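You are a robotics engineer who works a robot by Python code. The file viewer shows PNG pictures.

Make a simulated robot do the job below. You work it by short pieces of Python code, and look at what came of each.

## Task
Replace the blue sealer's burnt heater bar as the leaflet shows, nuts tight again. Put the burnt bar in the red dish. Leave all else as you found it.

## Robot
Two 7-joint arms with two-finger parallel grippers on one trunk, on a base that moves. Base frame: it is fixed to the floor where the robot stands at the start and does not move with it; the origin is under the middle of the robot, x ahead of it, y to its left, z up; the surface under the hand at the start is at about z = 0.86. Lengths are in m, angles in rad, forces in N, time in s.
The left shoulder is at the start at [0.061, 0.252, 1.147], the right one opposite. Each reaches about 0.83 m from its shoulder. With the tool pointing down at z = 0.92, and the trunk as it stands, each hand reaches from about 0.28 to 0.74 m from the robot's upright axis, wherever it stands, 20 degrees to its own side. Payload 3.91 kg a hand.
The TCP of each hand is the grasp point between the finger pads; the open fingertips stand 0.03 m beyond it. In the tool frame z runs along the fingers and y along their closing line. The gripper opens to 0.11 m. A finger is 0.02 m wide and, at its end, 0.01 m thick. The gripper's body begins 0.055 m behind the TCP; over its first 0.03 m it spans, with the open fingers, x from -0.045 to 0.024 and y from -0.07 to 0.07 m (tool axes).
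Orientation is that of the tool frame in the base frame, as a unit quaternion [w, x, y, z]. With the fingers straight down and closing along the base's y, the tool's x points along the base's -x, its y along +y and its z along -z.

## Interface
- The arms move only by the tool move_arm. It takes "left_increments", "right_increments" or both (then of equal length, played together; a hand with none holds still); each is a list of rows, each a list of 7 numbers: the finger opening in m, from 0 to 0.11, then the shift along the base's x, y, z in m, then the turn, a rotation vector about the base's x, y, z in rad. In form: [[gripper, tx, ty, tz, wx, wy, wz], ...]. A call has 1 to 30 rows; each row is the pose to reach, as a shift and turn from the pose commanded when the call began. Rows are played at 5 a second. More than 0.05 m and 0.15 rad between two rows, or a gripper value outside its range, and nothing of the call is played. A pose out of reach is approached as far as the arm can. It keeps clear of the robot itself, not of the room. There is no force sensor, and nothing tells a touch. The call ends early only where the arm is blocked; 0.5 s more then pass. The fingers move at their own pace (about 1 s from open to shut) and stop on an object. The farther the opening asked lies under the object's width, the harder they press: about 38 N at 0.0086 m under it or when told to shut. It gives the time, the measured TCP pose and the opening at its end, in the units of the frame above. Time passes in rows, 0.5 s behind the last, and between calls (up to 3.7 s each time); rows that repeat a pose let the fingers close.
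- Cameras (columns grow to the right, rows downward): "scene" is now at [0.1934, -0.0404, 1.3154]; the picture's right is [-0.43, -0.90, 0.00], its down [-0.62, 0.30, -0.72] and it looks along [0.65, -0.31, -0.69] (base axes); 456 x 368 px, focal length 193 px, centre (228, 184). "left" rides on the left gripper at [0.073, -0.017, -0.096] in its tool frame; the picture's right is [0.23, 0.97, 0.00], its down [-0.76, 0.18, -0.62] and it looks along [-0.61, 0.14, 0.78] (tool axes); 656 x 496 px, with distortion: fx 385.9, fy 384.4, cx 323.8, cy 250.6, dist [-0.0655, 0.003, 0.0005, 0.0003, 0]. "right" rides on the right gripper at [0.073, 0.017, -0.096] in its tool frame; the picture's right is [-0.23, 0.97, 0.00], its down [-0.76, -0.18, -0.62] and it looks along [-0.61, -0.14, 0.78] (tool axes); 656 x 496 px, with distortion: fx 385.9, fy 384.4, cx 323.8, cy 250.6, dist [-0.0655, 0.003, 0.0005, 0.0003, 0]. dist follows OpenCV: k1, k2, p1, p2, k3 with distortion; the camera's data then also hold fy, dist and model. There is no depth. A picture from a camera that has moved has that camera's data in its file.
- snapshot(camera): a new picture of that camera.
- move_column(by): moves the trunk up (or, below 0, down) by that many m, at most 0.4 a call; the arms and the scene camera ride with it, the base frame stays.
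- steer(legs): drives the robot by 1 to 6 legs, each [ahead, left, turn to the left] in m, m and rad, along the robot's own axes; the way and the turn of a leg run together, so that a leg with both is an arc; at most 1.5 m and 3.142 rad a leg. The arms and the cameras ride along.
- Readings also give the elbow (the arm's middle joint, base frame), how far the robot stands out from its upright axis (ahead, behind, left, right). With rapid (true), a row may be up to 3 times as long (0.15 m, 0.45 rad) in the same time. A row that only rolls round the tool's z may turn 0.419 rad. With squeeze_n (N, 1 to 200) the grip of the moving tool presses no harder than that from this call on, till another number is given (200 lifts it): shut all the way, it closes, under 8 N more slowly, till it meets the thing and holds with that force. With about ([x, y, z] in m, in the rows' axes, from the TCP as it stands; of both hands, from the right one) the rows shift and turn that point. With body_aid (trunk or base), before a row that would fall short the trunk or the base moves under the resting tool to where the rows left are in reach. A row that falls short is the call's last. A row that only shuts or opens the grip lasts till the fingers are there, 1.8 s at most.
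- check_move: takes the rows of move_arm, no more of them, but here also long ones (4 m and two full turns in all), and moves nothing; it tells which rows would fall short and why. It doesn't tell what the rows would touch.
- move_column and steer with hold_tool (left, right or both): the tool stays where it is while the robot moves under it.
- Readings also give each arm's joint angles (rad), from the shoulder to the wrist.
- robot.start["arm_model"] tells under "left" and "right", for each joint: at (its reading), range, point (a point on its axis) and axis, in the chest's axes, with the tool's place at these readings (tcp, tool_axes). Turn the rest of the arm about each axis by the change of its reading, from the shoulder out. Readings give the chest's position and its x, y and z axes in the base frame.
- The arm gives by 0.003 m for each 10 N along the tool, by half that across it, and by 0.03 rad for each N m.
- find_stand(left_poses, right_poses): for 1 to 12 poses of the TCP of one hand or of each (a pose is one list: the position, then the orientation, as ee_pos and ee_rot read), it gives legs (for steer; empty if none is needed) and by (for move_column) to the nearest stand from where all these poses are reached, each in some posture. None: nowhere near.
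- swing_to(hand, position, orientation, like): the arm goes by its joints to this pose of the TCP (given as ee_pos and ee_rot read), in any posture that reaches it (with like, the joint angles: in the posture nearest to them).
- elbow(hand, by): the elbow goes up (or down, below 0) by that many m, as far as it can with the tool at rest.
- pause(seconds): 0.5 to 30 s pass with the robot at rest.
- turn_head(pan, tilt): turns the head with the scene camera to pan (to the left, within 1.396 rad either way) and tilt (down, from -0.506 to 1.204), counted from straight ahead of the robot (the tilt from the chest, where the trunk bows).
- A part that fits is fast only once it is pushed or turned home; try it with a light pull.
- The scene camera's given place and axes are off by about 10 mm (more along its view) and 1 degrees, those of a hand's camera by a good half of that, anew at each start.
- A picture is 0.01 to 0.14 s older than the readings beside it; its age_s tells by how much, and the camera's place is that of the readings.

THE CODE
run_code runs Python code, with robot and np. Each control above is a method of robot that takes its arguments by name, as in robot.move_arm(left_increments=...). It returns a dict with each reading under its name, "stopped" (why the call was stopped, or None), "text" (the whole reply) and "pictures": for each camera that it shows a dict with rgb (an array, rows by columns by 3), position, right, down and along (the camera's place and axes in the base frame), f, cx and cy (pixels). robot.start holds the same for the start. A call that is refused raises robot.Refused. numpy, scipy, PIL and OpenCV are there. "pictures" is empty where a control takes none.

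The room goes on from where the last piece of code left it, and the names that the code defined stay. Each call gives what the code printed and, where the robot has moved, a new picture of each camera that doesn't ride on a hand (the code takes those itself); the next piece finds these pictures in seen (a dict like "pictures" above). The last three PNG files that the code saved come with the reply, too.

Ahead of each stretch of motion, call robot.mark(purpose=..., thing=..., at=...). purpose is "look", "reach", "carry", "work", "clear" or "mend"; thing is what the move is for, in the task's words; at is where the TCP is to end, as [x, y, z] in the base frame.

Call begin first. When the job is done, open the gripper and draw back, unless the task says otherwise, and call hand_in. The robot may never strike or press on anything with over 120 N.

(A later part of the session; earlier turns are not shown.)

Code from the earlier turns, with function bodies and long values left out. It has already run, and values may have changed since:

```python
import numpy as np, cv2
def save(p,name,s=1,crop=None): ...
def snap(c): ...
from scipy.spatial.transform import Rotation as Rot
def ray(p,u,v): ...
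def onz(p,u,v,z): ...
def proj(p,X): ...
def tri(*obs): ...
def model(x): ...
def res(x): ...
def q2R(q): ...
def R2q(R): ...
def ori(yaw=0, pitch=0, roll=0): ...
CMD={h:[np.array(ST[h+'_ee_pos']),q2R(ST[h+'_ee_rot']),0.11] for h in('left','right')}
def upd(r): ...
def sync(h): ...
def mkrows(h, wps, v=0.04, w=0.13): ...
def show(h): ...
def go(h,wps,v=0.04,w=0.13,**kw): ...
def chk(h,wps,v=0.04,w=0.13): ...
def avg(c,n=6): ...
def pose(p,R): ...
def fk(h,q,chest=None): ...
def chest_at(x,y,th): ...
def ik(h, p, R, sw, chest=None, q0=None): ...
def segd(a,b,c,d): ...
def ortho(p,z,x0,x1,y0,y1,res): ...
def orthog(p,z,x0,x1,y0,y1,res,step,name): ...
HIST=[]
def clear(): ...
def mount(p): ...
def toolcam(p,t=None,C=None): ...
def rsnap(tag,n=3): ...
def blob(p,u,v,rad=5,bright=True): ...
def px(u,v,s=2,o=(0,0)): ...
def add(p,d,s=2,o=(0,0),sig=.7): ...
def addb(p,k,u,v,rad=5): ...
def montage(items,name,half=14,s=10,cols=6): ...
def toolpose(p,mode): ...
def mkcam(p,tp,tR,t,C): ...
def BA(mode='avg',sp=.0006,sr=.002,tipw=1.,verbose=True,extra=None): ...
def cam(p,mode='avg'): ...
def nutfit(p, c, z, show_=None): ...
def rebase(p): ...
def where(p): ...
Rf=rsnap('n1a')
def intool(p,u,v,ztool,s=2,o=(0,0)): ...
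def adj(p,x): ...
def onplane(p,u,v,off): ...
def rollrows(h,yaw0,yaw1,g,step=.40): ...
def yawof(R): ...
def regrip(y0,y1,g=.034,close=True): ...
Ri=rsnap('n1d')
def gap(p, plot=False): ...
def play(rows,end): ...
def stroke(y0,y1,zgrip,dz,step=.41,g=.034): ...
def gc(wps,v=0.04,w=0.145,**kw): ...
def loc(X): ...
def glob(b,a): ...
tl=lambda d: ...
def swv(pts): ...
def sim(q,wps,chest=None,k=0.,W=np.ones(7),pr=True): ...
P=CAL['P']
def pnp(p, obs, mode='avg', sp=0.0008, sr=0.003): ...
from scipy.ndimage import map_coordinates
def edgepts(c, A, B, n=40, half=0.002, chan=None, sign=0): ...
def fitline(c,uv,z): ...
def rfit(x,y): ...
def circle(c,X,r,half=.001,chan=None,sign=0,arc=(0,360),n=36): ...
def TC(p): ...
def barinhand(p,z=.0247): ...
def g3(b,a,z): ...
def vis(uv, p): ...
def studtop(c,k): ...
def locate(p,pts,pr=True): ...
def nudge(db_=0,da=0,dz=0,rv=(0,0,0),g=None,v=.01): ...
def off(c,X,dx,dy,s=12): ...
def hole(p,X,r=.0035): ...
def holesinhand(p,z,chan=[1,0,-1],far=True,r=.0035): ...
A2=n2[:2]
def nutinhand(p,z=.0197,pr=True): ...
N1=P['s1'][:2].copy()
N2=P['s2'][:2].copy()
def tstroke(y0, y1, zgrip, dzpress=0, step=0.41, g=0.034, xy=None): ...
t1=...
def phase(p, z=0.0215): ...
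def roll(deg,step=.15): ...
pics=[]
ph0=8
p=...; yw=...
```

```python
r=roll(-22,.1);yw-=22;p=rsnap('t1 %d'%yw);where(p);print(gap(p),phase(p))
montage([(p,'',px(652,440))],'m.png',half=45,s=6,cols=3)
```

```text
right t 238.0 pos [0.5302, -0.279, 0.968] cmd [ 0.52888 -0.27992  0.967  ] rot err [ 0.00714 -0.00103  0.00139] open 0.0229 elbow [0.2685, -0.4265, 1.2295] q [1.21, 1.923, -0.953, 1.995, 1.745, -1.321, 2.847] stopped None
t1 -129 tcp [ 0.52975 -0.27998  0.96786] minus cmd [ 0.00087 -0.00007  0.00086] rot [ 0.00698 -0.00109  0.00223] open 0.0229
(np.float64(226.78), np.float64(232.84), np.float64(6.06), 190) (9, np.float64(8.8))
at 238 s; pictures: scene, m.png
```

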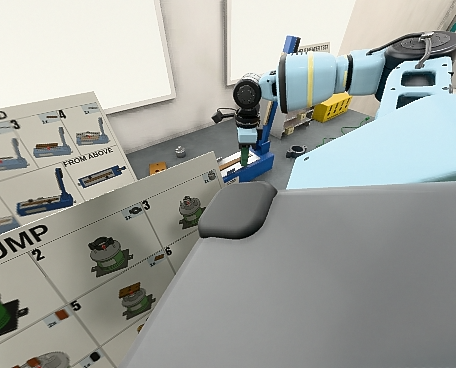

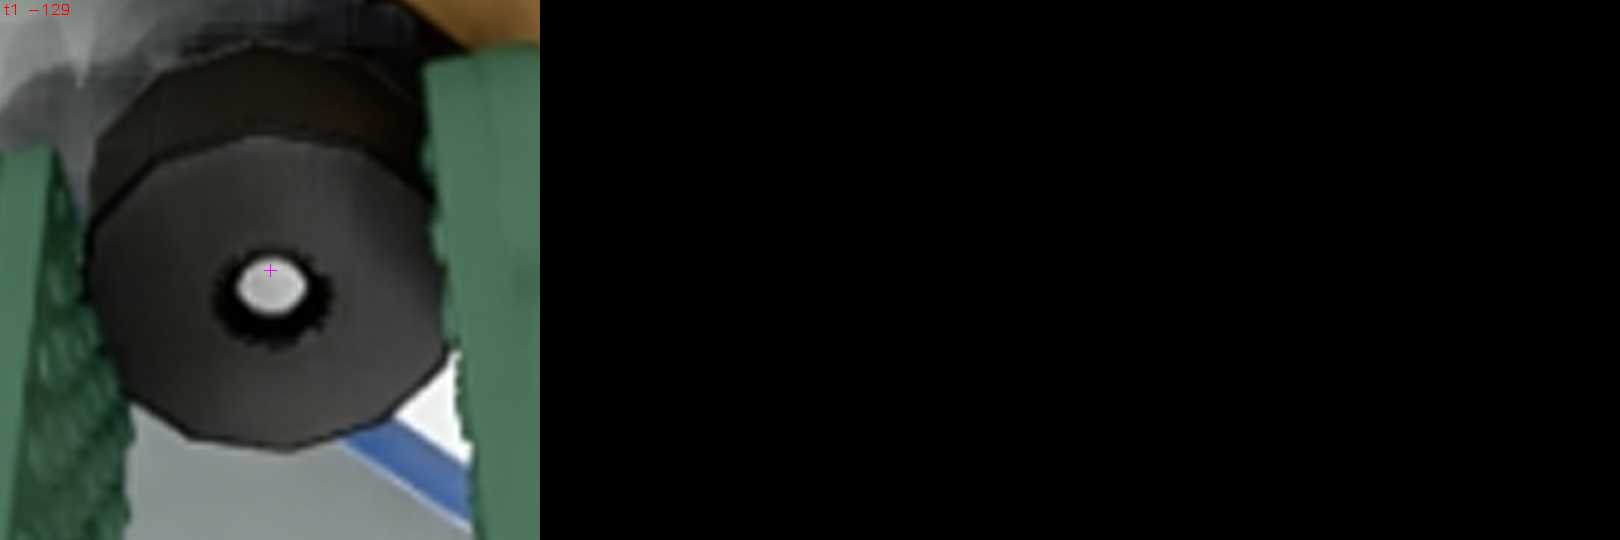

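```python
regrip(-129,-9);yw=-9
p=rsnap('t1 %d'%yw);where(p);ph0=phase(p)[0];op0=p['open'];print(gap(p),phase(p));pics=[p]
for k in range(5):
    r=roll(-20,.1);yw-=20;p=rsnap('t1 %d'%yw);where(p);ph=phase(p);print(gap(p),ph);pics.append(p)
    ez=(p['tR']*p['cR'].inv()).as_rotvec()[2]
    if r['stopped'] or ez>.014 or abs((ph[0]-ph0+15)%30-15)>4 or abs(p['open']-op0)>.0003: break
montage([(p,'',px(652,440)) for p in pics],'m.png',half=45,s=6,cols=3)
```

```text
right t 240.6 pos [0.53, -0.279, 0.9676] cmd [ 0.52888 -0.27992  0.967  ] rot err [ 0.00184 -0.00215  0.00292] open 0.0243 elbow [0.2634, -0.428, 1.2122] q [1.326, 1.899, -1.031, 2.0, 1.71, -1.368, 0.764] stopped None
t1 -9 tcp [ 0.52957 -0.27899  0.96678] minus cmd [ 0.00069  0.00092 -0.00022] rot [ 0.00325 -0.0032   0.00431] open 0.0243
(np.float64(227.46), np.float64(232.6), np.float64(5.14), 227) (8, np.float64(9.1))
right t 241.9 pos [0.53, -0.2789, 0.9675] cmd [ 0.52888 -0.27992  0.967  ] rot err [ 0.00144 -0.00244  0.00697] open 0.0243 elbow [0.2629, -0.429, 1.2162] q [1.3, 1.902, -1.012, 2.0, 1.714, -1.361, 1.114] stopped None
t1 -29 tcp [ 0.52967 -0.2794   0.96707] minus cmd [0.0008  0.00052 0.00007] rot [ 0.00121 -0.002    0.00656] open 0.0243
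(np.float64(227.77), np.float64(232.86), np.float64(5.09), 244) (7, np.float64(7.0))
right t 243.1 pos [0.53, -0.2795, 0.967] cmd [ 0.52888 -0.27992  0.967  ] rot err [-0.00166 -0.00364  0.00394] open 0.0244 elbow [0.265, -0.4299, 1.2182] q [1.274, 1.908, -0.995, 2.002, 1.717, -1.351, 1.464] stopped None
t1 -49 tcp [ 0.52926 -0.27951  0.96668] minus cmd [ 0.00038  0.0004  -0.00032] rot [-0.00141 -0.00286  0.00306] open 0.0244
(np.float64(228.29), np.float64(233.69), np.float64(5.4), 248) (3, np.float64(6.8))
at 243 s; pictures: scene, m.png
```

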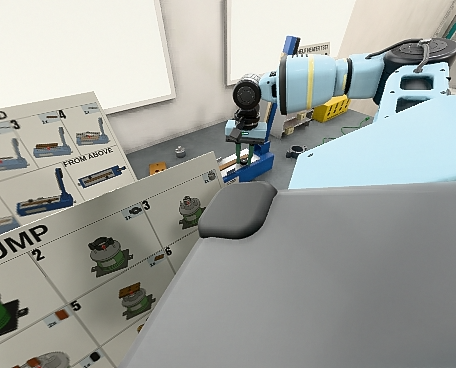

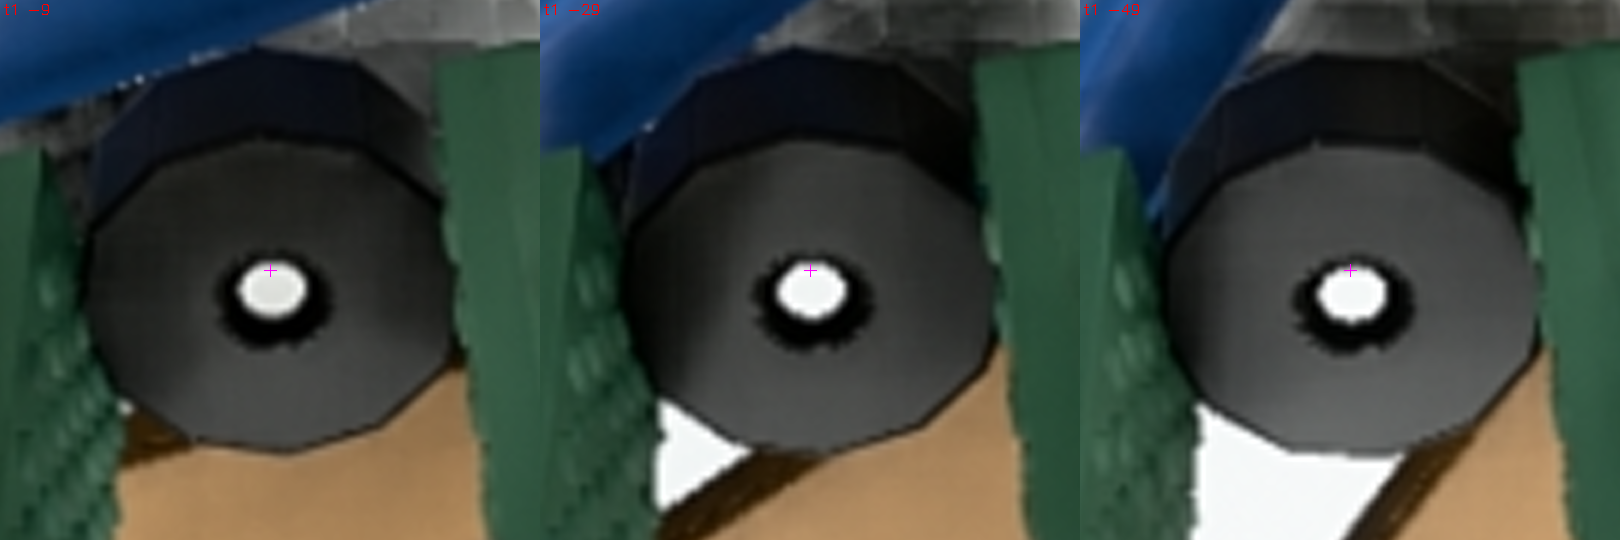

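```python
pics=[];last=3
for k in range(3):
    r=roll(-14,.08);yw-=14;p=rsnap('t1 %d'%yw);where(p);ph=phase(p);lag=(last-ph[0]+8)%30-8;last=ph[0];print(gap(p),ph,'lag',lag);pics.append(p)
    if r['stopped'] or lag>=12: break
montage([(p,'',px(652,440)) for p in pics],'m.png',half=45,s=6,cols=3)
```

```text
right t 244.4 pos [0.5301, -0.2798, 0.9667] cmd [ 0.52888 -0.27992  0.967  ] rot err [ 0.00132 -0.0055   0.00397] open 0.0243 elbow [0.2637, -0.4272, 1.2189] q [1.257, 1.913, -0.986, 2.002, 1.723, -1.339, 1.705] stopped None
t1 -63 tcp [ 0.52989 -0.27964  0.96653] minus cmd [ 0.00101  0.00028 -0.00047] rot [ 0.00145 -0.00453  0.00281] open 0.0243
(np.float64(227.82), np.float64(233.65), np.float64(5.83), 252) (25, np.float64(11.2)) lag 8
right t 246.1 pos [0.53, -0.2811, 0.966] cmd [ 0.52888 -0.27992  0.967  ] rot err [ 0.00438 -0.00093 -0.00152] open 0.0232 elbow [0.2672, -0.4284, 1.2233] q [1.271, 1.909, -0.997, 1.995, 1.726, -1.346, 1.948] stopped None
t1 -77 tcp [ 0.5299  -0.28101  0.9665 ] minus cmd [ 0.00102 -0.00109 -0.0005 ] rot [ 0.0042  -0.00087 -0.00109] open 0.0232
(np.float64(226.65), np.float64(231.97), np.float64(5.32), 241) (13, np.float64(10.9)) lag 12
at 246 s; pictures: scene, m.png
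```

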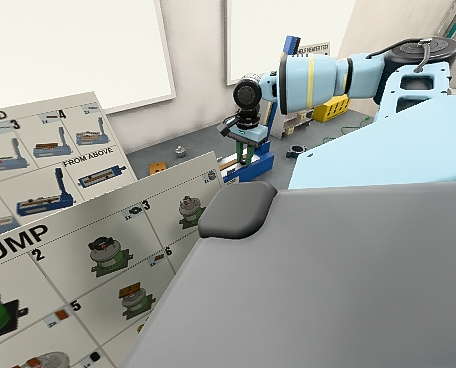

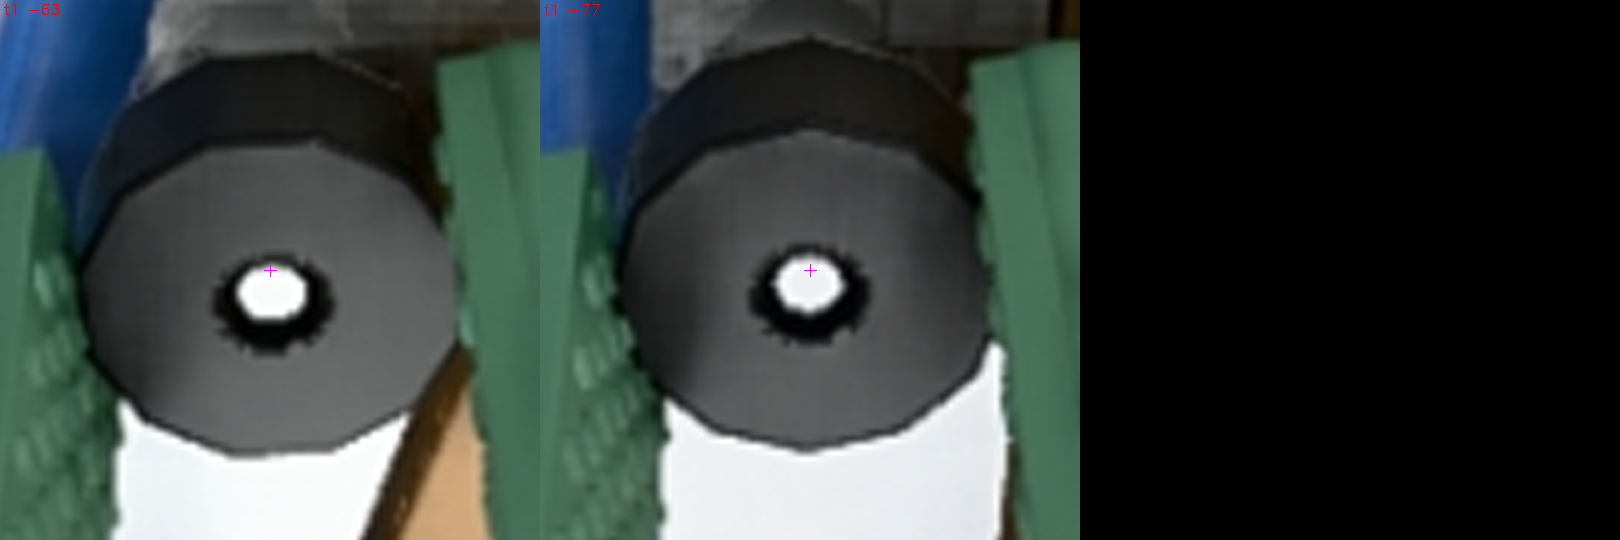

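```python
pics=[]
for k in range(2):
    r=roll(-14,.08);yw-=14;p=rsnap('t1 %d'%yw);where(p);ph=phase(p);lag=(last-ph[0]+8)%30-8;last=ph[0];print(gap(p),ph,'lag',lag,'base phase',(180+yw-ph[0])%30);pics.append(p)
    if r['stopped']: break
montage([(p,'',px(652,440)) for p in pics],'m.png',half=45,s=6,cols=3)
```

```text
right t 247.3 pos [0.5299, -0.281, 0.9657] cmd [ 0.52888 -0.27992  0.967  ] rot err [-0.00703  0.0043  -0.00235] open 0.0231 elbow [0.269, -0.4284, 1.2204] q [1.248, 1.904, -0.977, 1.991, 1.721, -1.351, 2.201] stopped None
t1 -91 tcp [ 0.52948 -0.2813   0.96603] minus cmd [ 0.0006  -0.00139 -0.00097] rot [-0.00697  0.0037  -0.00241] open 0.0231
(np.float64(226.61), np.float64(231.92), np.float64(5.31), 209) (5, np.float64(12.4)) lag 8 base phase 24
right t 250.4 pos [0.5295, -0.2813, 0.9656] cmd [ 0.52888 -0.27992  0.967  ] rot err [ 0.00122 -0.00159  0.01081] open 0.0235 elbow [0.2653, -0.4288, 1.2253] q [1.234, 1.918, -0.972, 2.0, 1.73, -1.33, 2.429] stopped None
t1 -105 tcp [ 0.52907 -0.28167  0.96615] minus cmd [ 0.00019 -0.00175 -0.00085] rot [ 0.0011  -0.00274  0.00929] open 0.0235
(np.float64(226.42), np.float64(231.85), np.float64(5.43), 238) (1, np.float64(9.5)) lag 4 base phase 14
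at 251 s; pictures: scene, m.png
```

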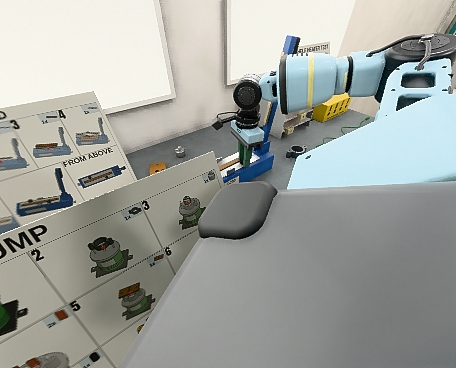

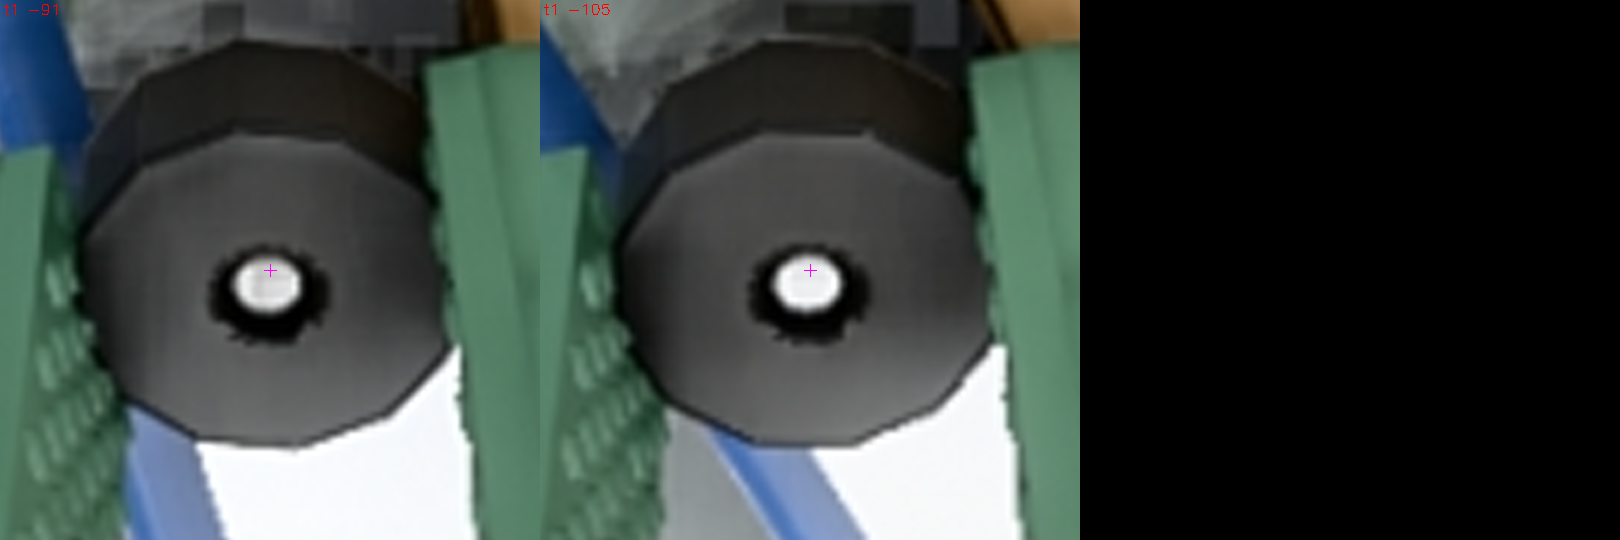

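```python
r=roll(-18,.08);yw-=18;p=rsnap('t1 %d'%yw);where(p);ph=phase(p);lag=(last-ph[0]+8)%30-8;last=ph[0];print(gap(p),ph,'lag',lag,'base phase',(180+yw-ph[0])%30)
montage([(p,'',px(652,440))],'m.png',half=45,s=6,cols=3);save(p,'r.png',2)
```

```text
right t 255.4 pos [0.5283, -0.2808, 0.9671] cmd [ 0.52888 -0.27992  0.967  ] rot err [-0.00623 -0.00111  0.00226] open 0.0238 elbow [0.2653, -0.4288, 1.2253] q [1.23, 1.922, -0.958, 2.004, 1.731, -1.337, 2.754] stopped None
t1 -123 tcp [ 0.52848 -0.28063  0.96689] minus cmd [-0.0004  -0.00071 -0.00011] rot [-0.00589 -0.00261  0.00078] open 0.0238
(np.float64(224.97), np.float64(230.08), np.float64(5.11), 216) (25, np.float64(8.8)) lag 6 base phase 2
at 256 s; pictures: scene, m.png, r.png
```

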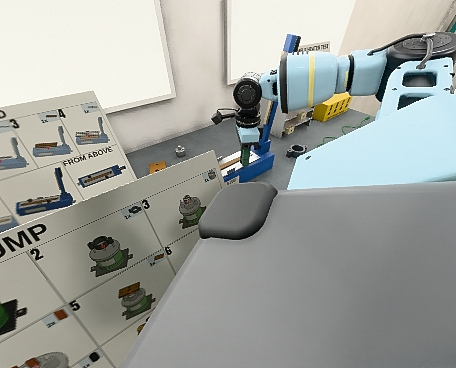

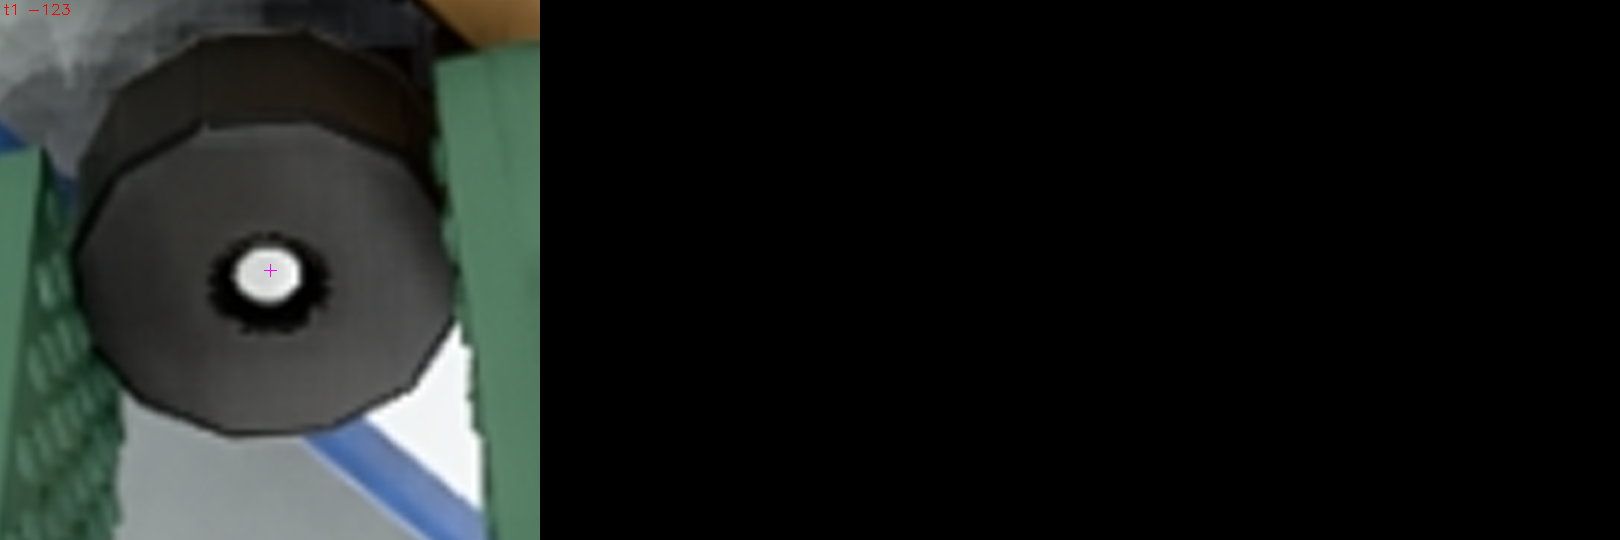

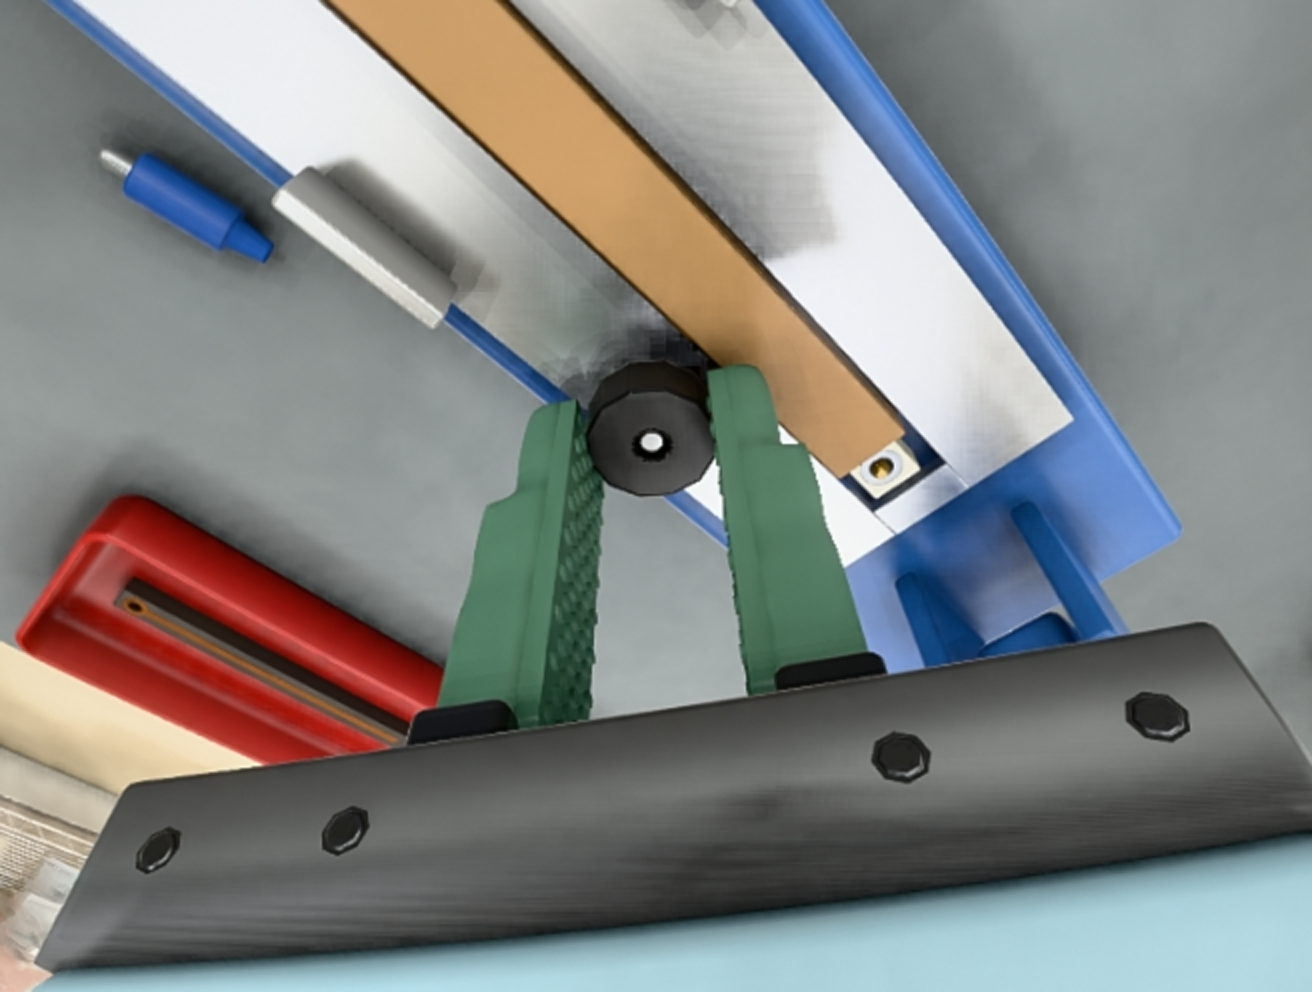

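```python
T1end=p
def depth(p,z=.022):
    tc=TC(p);u,v=blob(p,326,222,9);X0=onz(tc,u,v,z)
    D_,r,e=circle(tc,X0,.0019,.0006,sign=-1,arc=(90,270),n=30)
    H_,R,e2=circle(tc,X0+[-.0005,0,0],.0036,.0008,sign=1,arc=(60,300),n=40)
    return round((X0[0]-H_[0])*1e3,2),round(((D_[0]-r)-(H_[0]-R))*1e3,2)
byt={q['tag']:q for q in HIST}
print([(k,depth(byt[k])) for k in('n1a','n1b','n1c','n1d','n1e','n2b','t1_3.5','t1 -107','t1 -129','t1 -49','t1 -105','t1 -123')])
robot.mark(purpose='clear',thing='first nut',at=[*N1,1.0])
CMD['right'][1]=ori(yw)
gc([(None,None,.036),([*N1,.985],None,.036,.012),([.51,-.285,1.0],ori(-112),None,.03)])
p=rsnap('t1 done');save(p,'r0.png',2)
robot.mark(purpose='reach',thing='second nut',at=[*A2,.894])
gc([([.43,-.35,1.0],ori(-80),None),([.345,-.52,.97],ori(-30),None),([*A2,.925],ori(0),None)])
Ne=rsnap('p2a');where(Ne);save(Ne,'r.png',1)
nutfit(Ne,A2,.8743,'n.png');
```

```text
[('n1a', (np.float64(0.81), np.float64(2.67))), ('n1b', (np.float64(1.29), np.float64(2.99))), ('n1c', (np.float64(1.42), np.float64(3.19))), ('n1d', (np.float64(1.17), np.float64(2.93))), ('n1e', (np.float64(1.59), np.float64(3.32))), ('n2b', (np.float64(0.97), np.float64(2.59))), ('t1_3.5', (np.float64(1.23), np.float64(3.06))), ('t1 -107', (np.float64(1.19), np.float64(2.87))), ('t1 -129', (np.float64(1.03), np.float64(2.8))), ('t1 -49', (np.float64(0.85), np.float64(2.61))), ('t1 -105', (np.float64(0.94), np.float64(2.8))), ('t1 -123', (np.float64(0.77), np.float64(2.64)))]
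right t 257.4 pos [0.5098, -0.2856, 0.9992] cmd [ 0.51  -0.285  1.   ] rot err [ 0.       0.      -0.00305] open 0.036 elbow [0.2395, -0.4283, 1.2381] q [1.274, 2.005, -0.935, 2.049, 1.805, -1.384, 2.539] stopped None
forearm-lever axis dist 0.117 swivel 74 shoulder [ 0.16838 -0.11614  1.14567]
right t 261.1 pos [0.317, -0.6019, 0.9249] cmd [ 0.31332 -0.60048  0.925  ] rot err [0.    0.002 0.   ] open 0.036 elbow [0.0707, -0.4307, 1.1897] q [1.813, 2.436, -1.716, 1.506, 1.752, -1.306, -0.503] stopped None
forearm-lever axis dist 0.302 swivel 72 shoulder [ 0.16855 -0.11624  1.14523]
p2a tcp [ 0.31708 -0.6009   0.9254 ] minus cmd [ 0.00376 -0.00042  0.0004 ] rot [-0.00071  0.00181  0.00023] open 0.036
at 261 s; pictures: scene, r0.png, r.png, n.png
```

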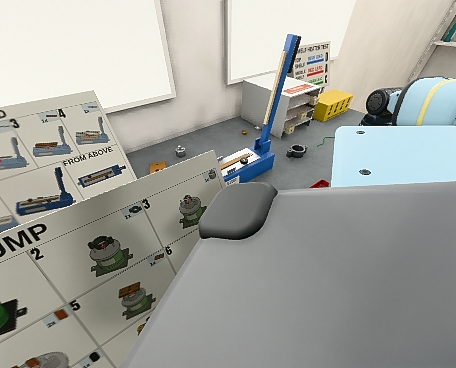

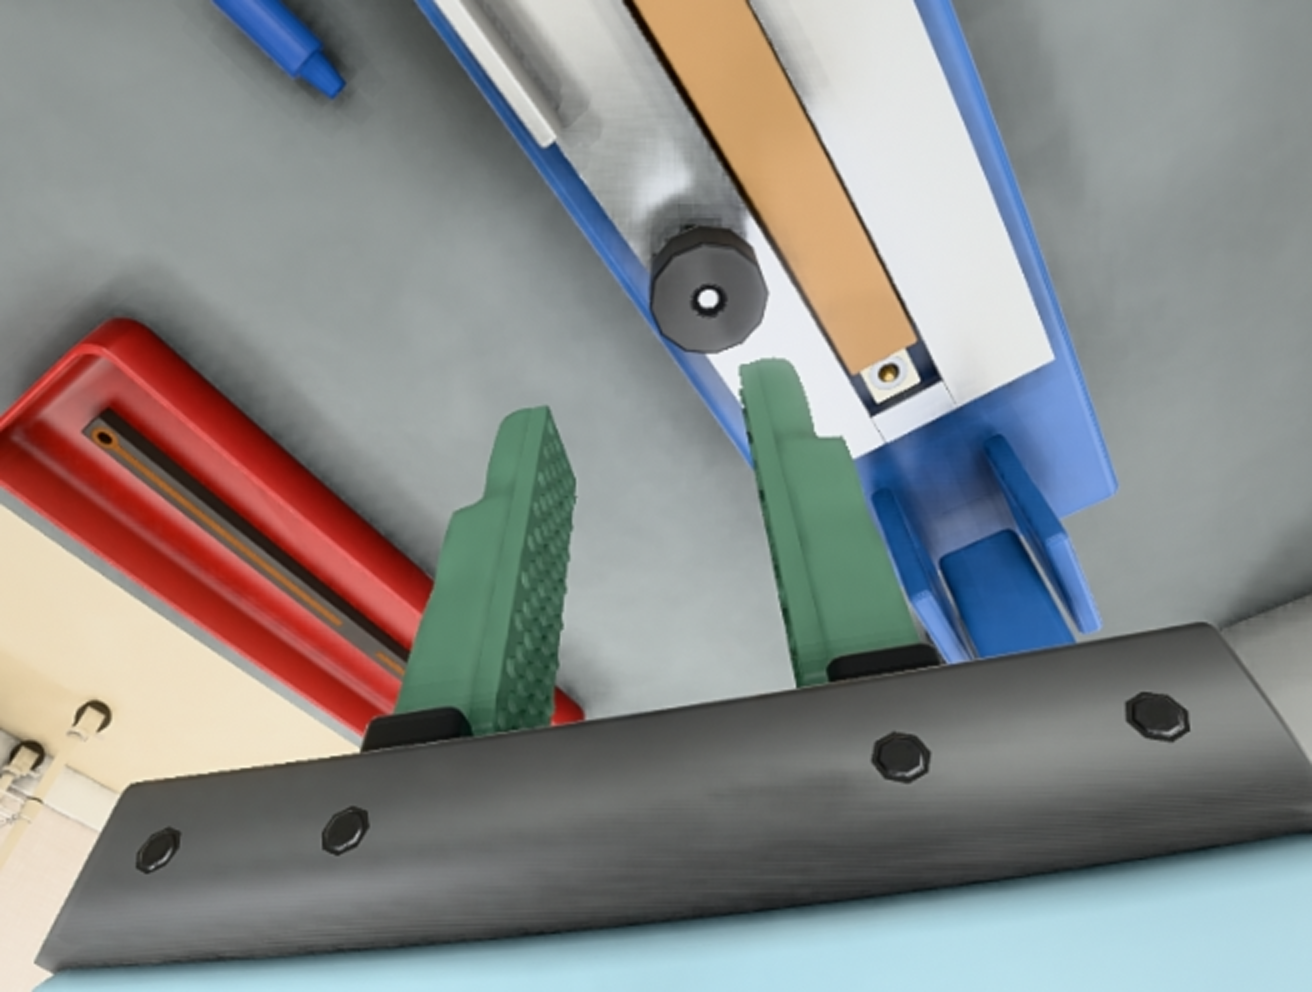

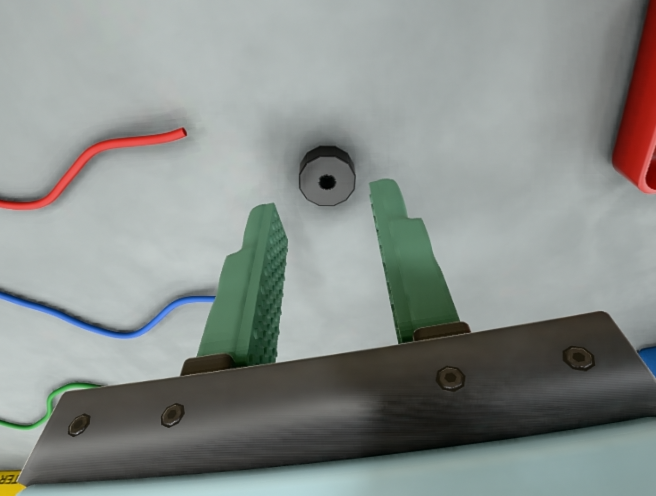

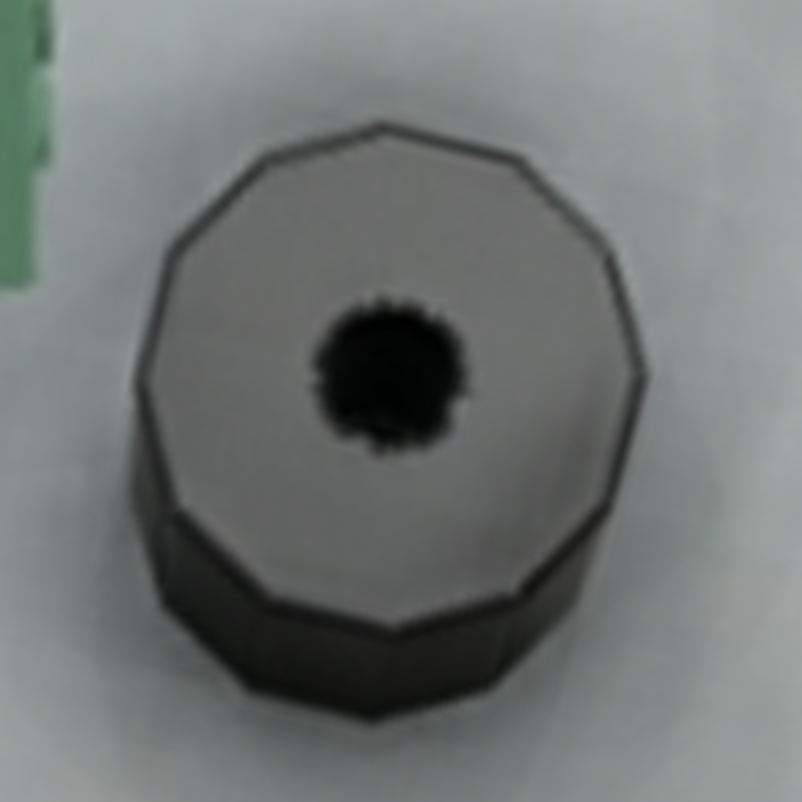

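```python
A2g=A2+[.0011,.0004]
gc([([*A2g,.903],ori(-7),.034,.012),([*A2g,.8942],None,.033,.005)])
Nf=rsnap('p2b');where(Nf);X=nutinhand(Nf)
d=CMD['right'][1].apply([X[0]+.0003,X[1]+.0003,0])
if np.linalg.norm(d)>.0012: gc([(CMD['right'][0]+[d[0],d[1],0],None,.03),(None,None,.027),(None,None,0.)])
else: gc([(None,None,0.)])
robot.mark(purpose='carry',thing='second nut',at=[*N2,.968])
p0=CMD['right'][0]
gc([([p0[0],p0[1],.905],None,None,.008),([.335,-.53,.965],ori(28),None),([.40,-.34,1.0],ori(92),None),([.47,-.225,1.005],ori(146),None),([*N2,1.0],ori(200),None),([*N2,.987],ori(208),None,.013)],w=.148)
Ng=rsnap('p2c');where(Ng);save(Ng,'r.png',2);nutinhand(Ng);print(phase(Ng,.0197))
```

```text
right t 266.4 pos [0.3168, -0.6011, 0.8948] cmd [ 0.31442 -0.60008  0.8942 ] rot err [-0.00399  0.00024  0.00008] open 0.0332 elbow [0.0713, -0.4304, 1.1796] q [1.845, 2.419, -1.798, 1.499, 1.735, -1.239, -0.377] stopped None
forearm-lever axis dist 0.306 swivel 70 shoulder [ 0.16845 -0.11614  1.14526]
p2b tcp [ 0.31567 -0.60052  0.89521] minus cmd [ 0.00125 -0.00044  0.00101] rot [-0.00299  0.00034  0.00167] open 0.0332
p2b nut hole [0.00287 0.00025 0.0197 ] 0.0037769215548910332 9.355650383746205e-05
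right t 267.9 pos [0.3128, -0.5998, 0.8944] cmd [ 0.31134 -0.59915  0.8942 ] rot err [-0.00599  0.00037  0.00008] open 0.0226 elbow [0.0723, -0.4358, 1.1789] q [1.843, 2.428, -1.798, 1.51, 1.733, -1.237, -0.375] stopped None
forearm-lever axis dist 0.307 swivel 70 shoulder [ 0.16845 -0.11614  1.14526]
NOT PLAYED: right hand would fall short: row 26, 27, 28, 29 (row 26: joint 2, 7 at its end (1 is at the shoulder); short by 0.002 m and 0.559 rad; another posture of the arm reaches the last pose; with body_aid the robot looks for a place from which the rows are in reach)
Traceback (most recent call last):
  File "code86", line 10, in <module>
    gc([([p0[0],p0[1],.905],None,None,.008),([.335,-.53,.965],ori(28),None),([.40,-.34,1.0],ori(92),None),([.47,-.225,1.005],ori(146),None),([*N2,1.0],ori(200),None),([*N2,.987],ori(208),None,.013)],w=.148)
    ~~^^^^^^^^^^^^^^^^^^^^^^^^^^^^^^^^^^^^^^^^^^^^^^^^^^^^^^^^^^^^^^^^^^^^^^^^^^^^^^^^^^^^^^^^^^^^^^^^^^^^^^^^^^^^^^^^^^^^^^^^^^^^^^^^^^^^^^^^^^^^^^^^^^^^^^^^^^^^^^^^^^^^^^^^^^^^^^^^^^^^^^^^^^^^^^^^^^^^^^^^
  File "code34", line 5, in gc
    if 'every row is in reach' not in t: print('NOT PLAYED:',t);raise RuntimeError('check')
                                                                ^^^^^^^^^^^^^^^^^^^^^^^^^^^
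RuntimeError: check
at 268 s; pictures: scene
```

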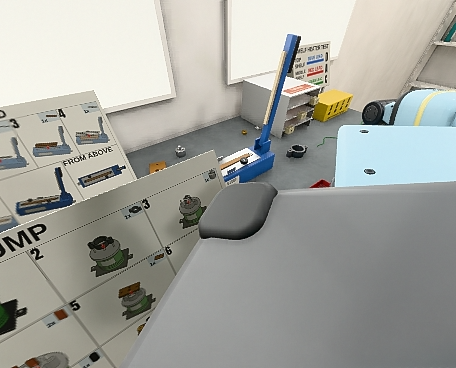

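```python
p0=CMD['right'][0]
for ye in (163,150,135,118):
    w=[([p0[0],p0[1],.905],None,None,.008),([.335,-.53,.965],ori(18),None),([.40,-.34,1.0],ori(65),None),([.47,-.225,1.005],ori(105),None),([*N2,1.0],ori(ye-6),None),([*N2,.987],ori(ye),None,.007)]
    t=robot.check_move(right_increments=mkrows('right',w,.04,.148)[0])['text'];print(ye,t)
    if 'every row' in t: break
gc(w,w=.148)
Ng=rsnap('p2c');where(Ng);save(Ng,'r.png',2);nutinhand(Ng);print(phase(Ng,.0197))
```

```text
163 every row is in reach
right t 277.3 pos [0.5836, -0.1648, 0.987] cmd [ 0.58363 -0.16214  0.987  ] rot err [ 0.00198 -0.0003  -0.00236] open 0.0226 elbow [0.3679, -0.3822, 1.1362] q [1.59, 1.47, -1.011, 1.909, 1.574, -1.703, -1.95] stopped None
forearm-lever axis dist 0.112 swivel 96 shoulder [ 0.16855 -0.11604  1.14516]
p2c tcp [ 0.58348 -0.1642   0.98733] minus cmd [-0.00015 -0.00207  0.00033] rot [ 0.00246 -0.00127 -0.00173] open 0.0226
p2c nut hole [-0.00035 -0.00011  0.0197 ] 0.0037670934627355925 0.00011011039139114134
(22, np.float64(11.7))
at 277 s; pictures: scene, r.png
```

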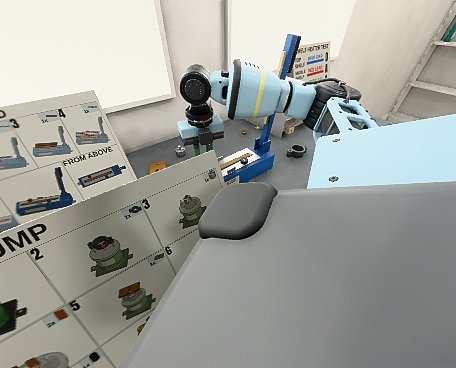

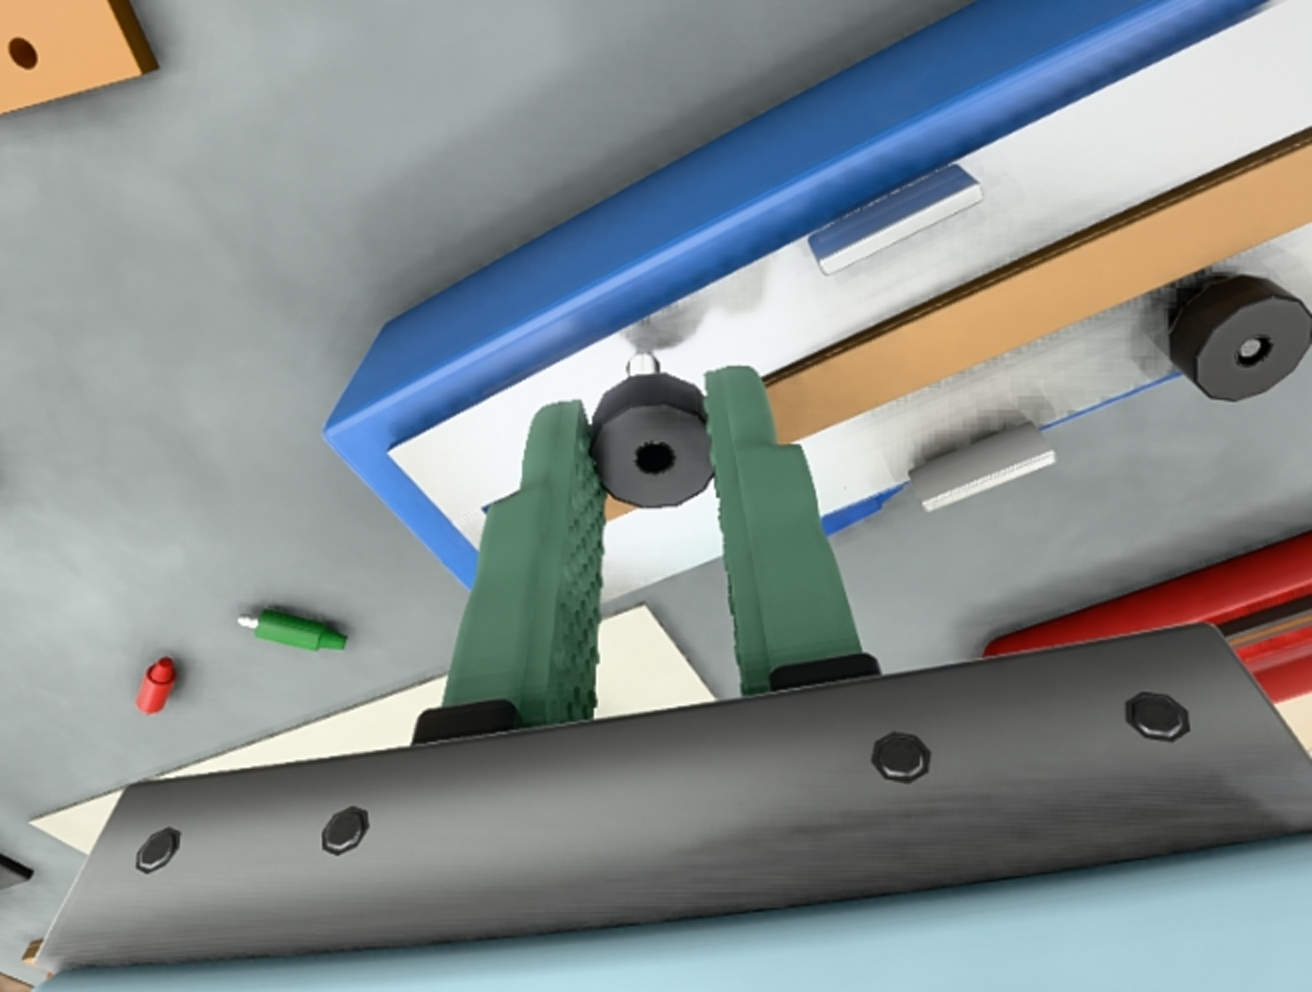

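```python
P['s2b']=np.r_[P['s2'][:2],.9307]
obs=[(P['s1'],np.array(px(1251,348)),.6),(P['foot'],np.array(px(644,604)),1.),(P['s2b'],np.array(px(644,367)),.6)]
t,Rr,f=pnp(Ng,obs);print(t,f)
e=(t+Rr.apply([-.0003,-.0002,.034]))-P['s2'];print('nut bottom minus stud',e)
robot.mark(purpose='work',thing='second nut',at=[*N2,.9665])
N2c=CMD['right'][0][:2]-.85*e[:2]
gc([([*N2c,.984],None,None,.003),([*N2c,.982],None,None,.002)])
Nh=rsnap('p2d');where(Nh)
c=cam(Nh);montage([(Ng,'',o[1]) for o in obs]+[(Nh,k,proj(c,P[k])) for k in('s1','foot','s2b')],'m.png',half=16,s=12,cols=3)
print((toolpose(Nh,'avg')[0]+toolpose(Nh,'avg')[1].apply([-.0003,-.0002,.034]))-P['s2'])
```

```text
[ 0.58325 -0.16413  0.98667] [-0.44937  0.17416  0.85278  0.61477  0.17871 -0.47439 -0.29239  0.09047
 -0.82652  0.18243  0.33118 -0.01847]
nut bottom minus stud [-0.0006  -0.00161  0.00827]
right t 278.5 pos [0.5837, -0.1611, 0.9805] cmd [ 0.58415 -0.16077  0.982  ] rot err [ 0.00198 -0.0003  -0.00434] open 0.0226 elbow [0.3715, -0.3815, 1.1339] q [1.581, 1.464, -1.016, 1.909, 1.567, -1.689, -1.944] stopped None
forearm-lever axis dist 0.112 swivel 96 shoulder [ 0.16855 -0.11614  1.14516]
p2d tcp [ 0.58379 -0.1615   0.98122] minus cmd [-0.00035 -0.00074 -0.00078] rot [ 0.002   -0.00194 -0.00265] open 0.0226
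[-0.       0.00098  0.00282]
at 279 s; pictures: scene, m.png
```

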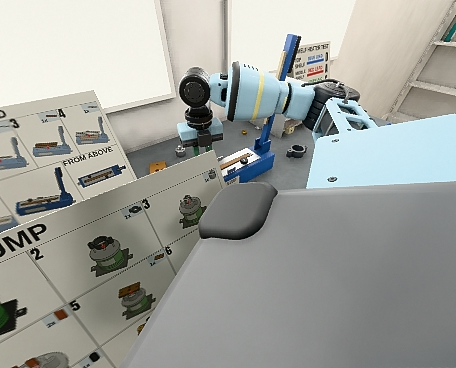

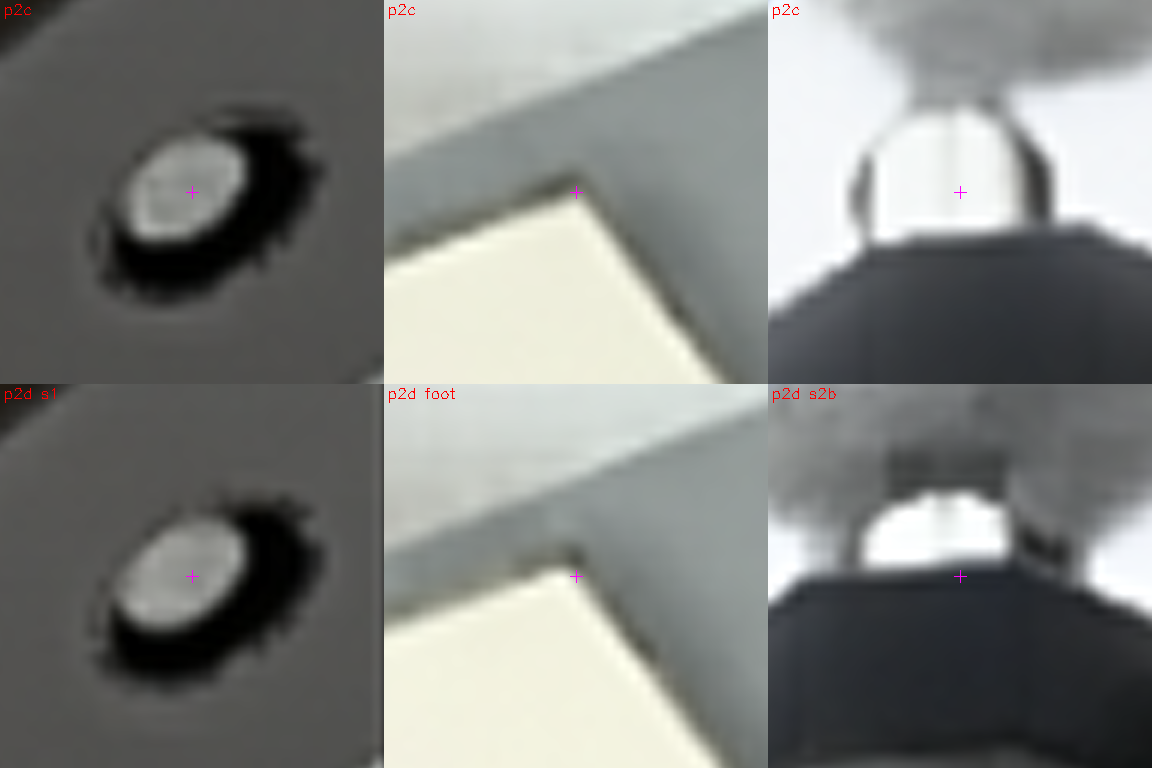

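```python
N2c=N2c+[0,-.0004]
gc([([*N2c,.967],None,None,.0025)])
Ni=rsnap('p2e');where(Ni);nutinhand(Ni);z=toolpose(Ni,'avg')[0][2];save(Ni,'r.png',2)
if .9675<z<.9715:
    rows=rollrows('right',163,-107,0.,.33);t=robot.check_move(right_increments=rows)['text'];print(t)
    if 'every row' in t:
        play(rows,[CMD['right'][0],ori(-107),0.]);clear()
        t2=.75;p=rsnap('t2_%.2f'%t2);where(p);print(gap(p),phase(p));montage([(Ni,'',px(652,440)),(p,'',px(652,440))],'m.png',half=45,s=6,cols=3)
```

```text
right t 284.0 pos [0.5856, -0.1614, 0.9697] cmd [ 0.58415 -0.16117  0.967  ] rot err [ 0.00366 -0.00257 -0.00434] open 0.0226 elbow [0.3719, -0.3821, 1.1354] q [1.557, 1.466, -1.028, 1.909, 1.552, -1.658, -1.946] stopped None
forearm-lever axis dist 0.111 swivel 95 shoulder [ 0.16825 -0.11614  1.14529]
p2e tcp [ 0.58481 -0.16133  0.96975] minus cmd [ 0.00067 -0.00017  0.00275] rot [ 0.00264 -0.00327 -0.00401] open 0.0226
p2e nut hole [-0.00027 -0.00006  0.0197 ] 0.0038220878576751254 7.241176298383159e-05
every row is in reach
right t 288.6 pos [0.5836, -0.1616, 0.9685] cmd [ 0.58415 -0.16117  0.967  ] rot err [0.00161 0.00119 0.00291] open 0.0226 elbow [0.3712, -0.3822, 1.1374] q [1.604, 1.464, -1.086, 1.904, 1.559, -1.651, 2.759] stopped None
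forearm-lever axis dist 0.112 swivel 94 shoulder [ 0.16767 -0.11603  1.14718]
t2_0.75 tcp [ 0.58425 -0.16138  0.96894] minus cmd [ 0.0001  -0.00021  0.00194] rot [0.00184 0.0008  0.00359] open 0.0226
(np.float64(225.92), np.float64(235.94), np.float64(10.01), 72) (23, np.float64(10.1))
at 289 s; pictures: scene, r.png, m.png
```

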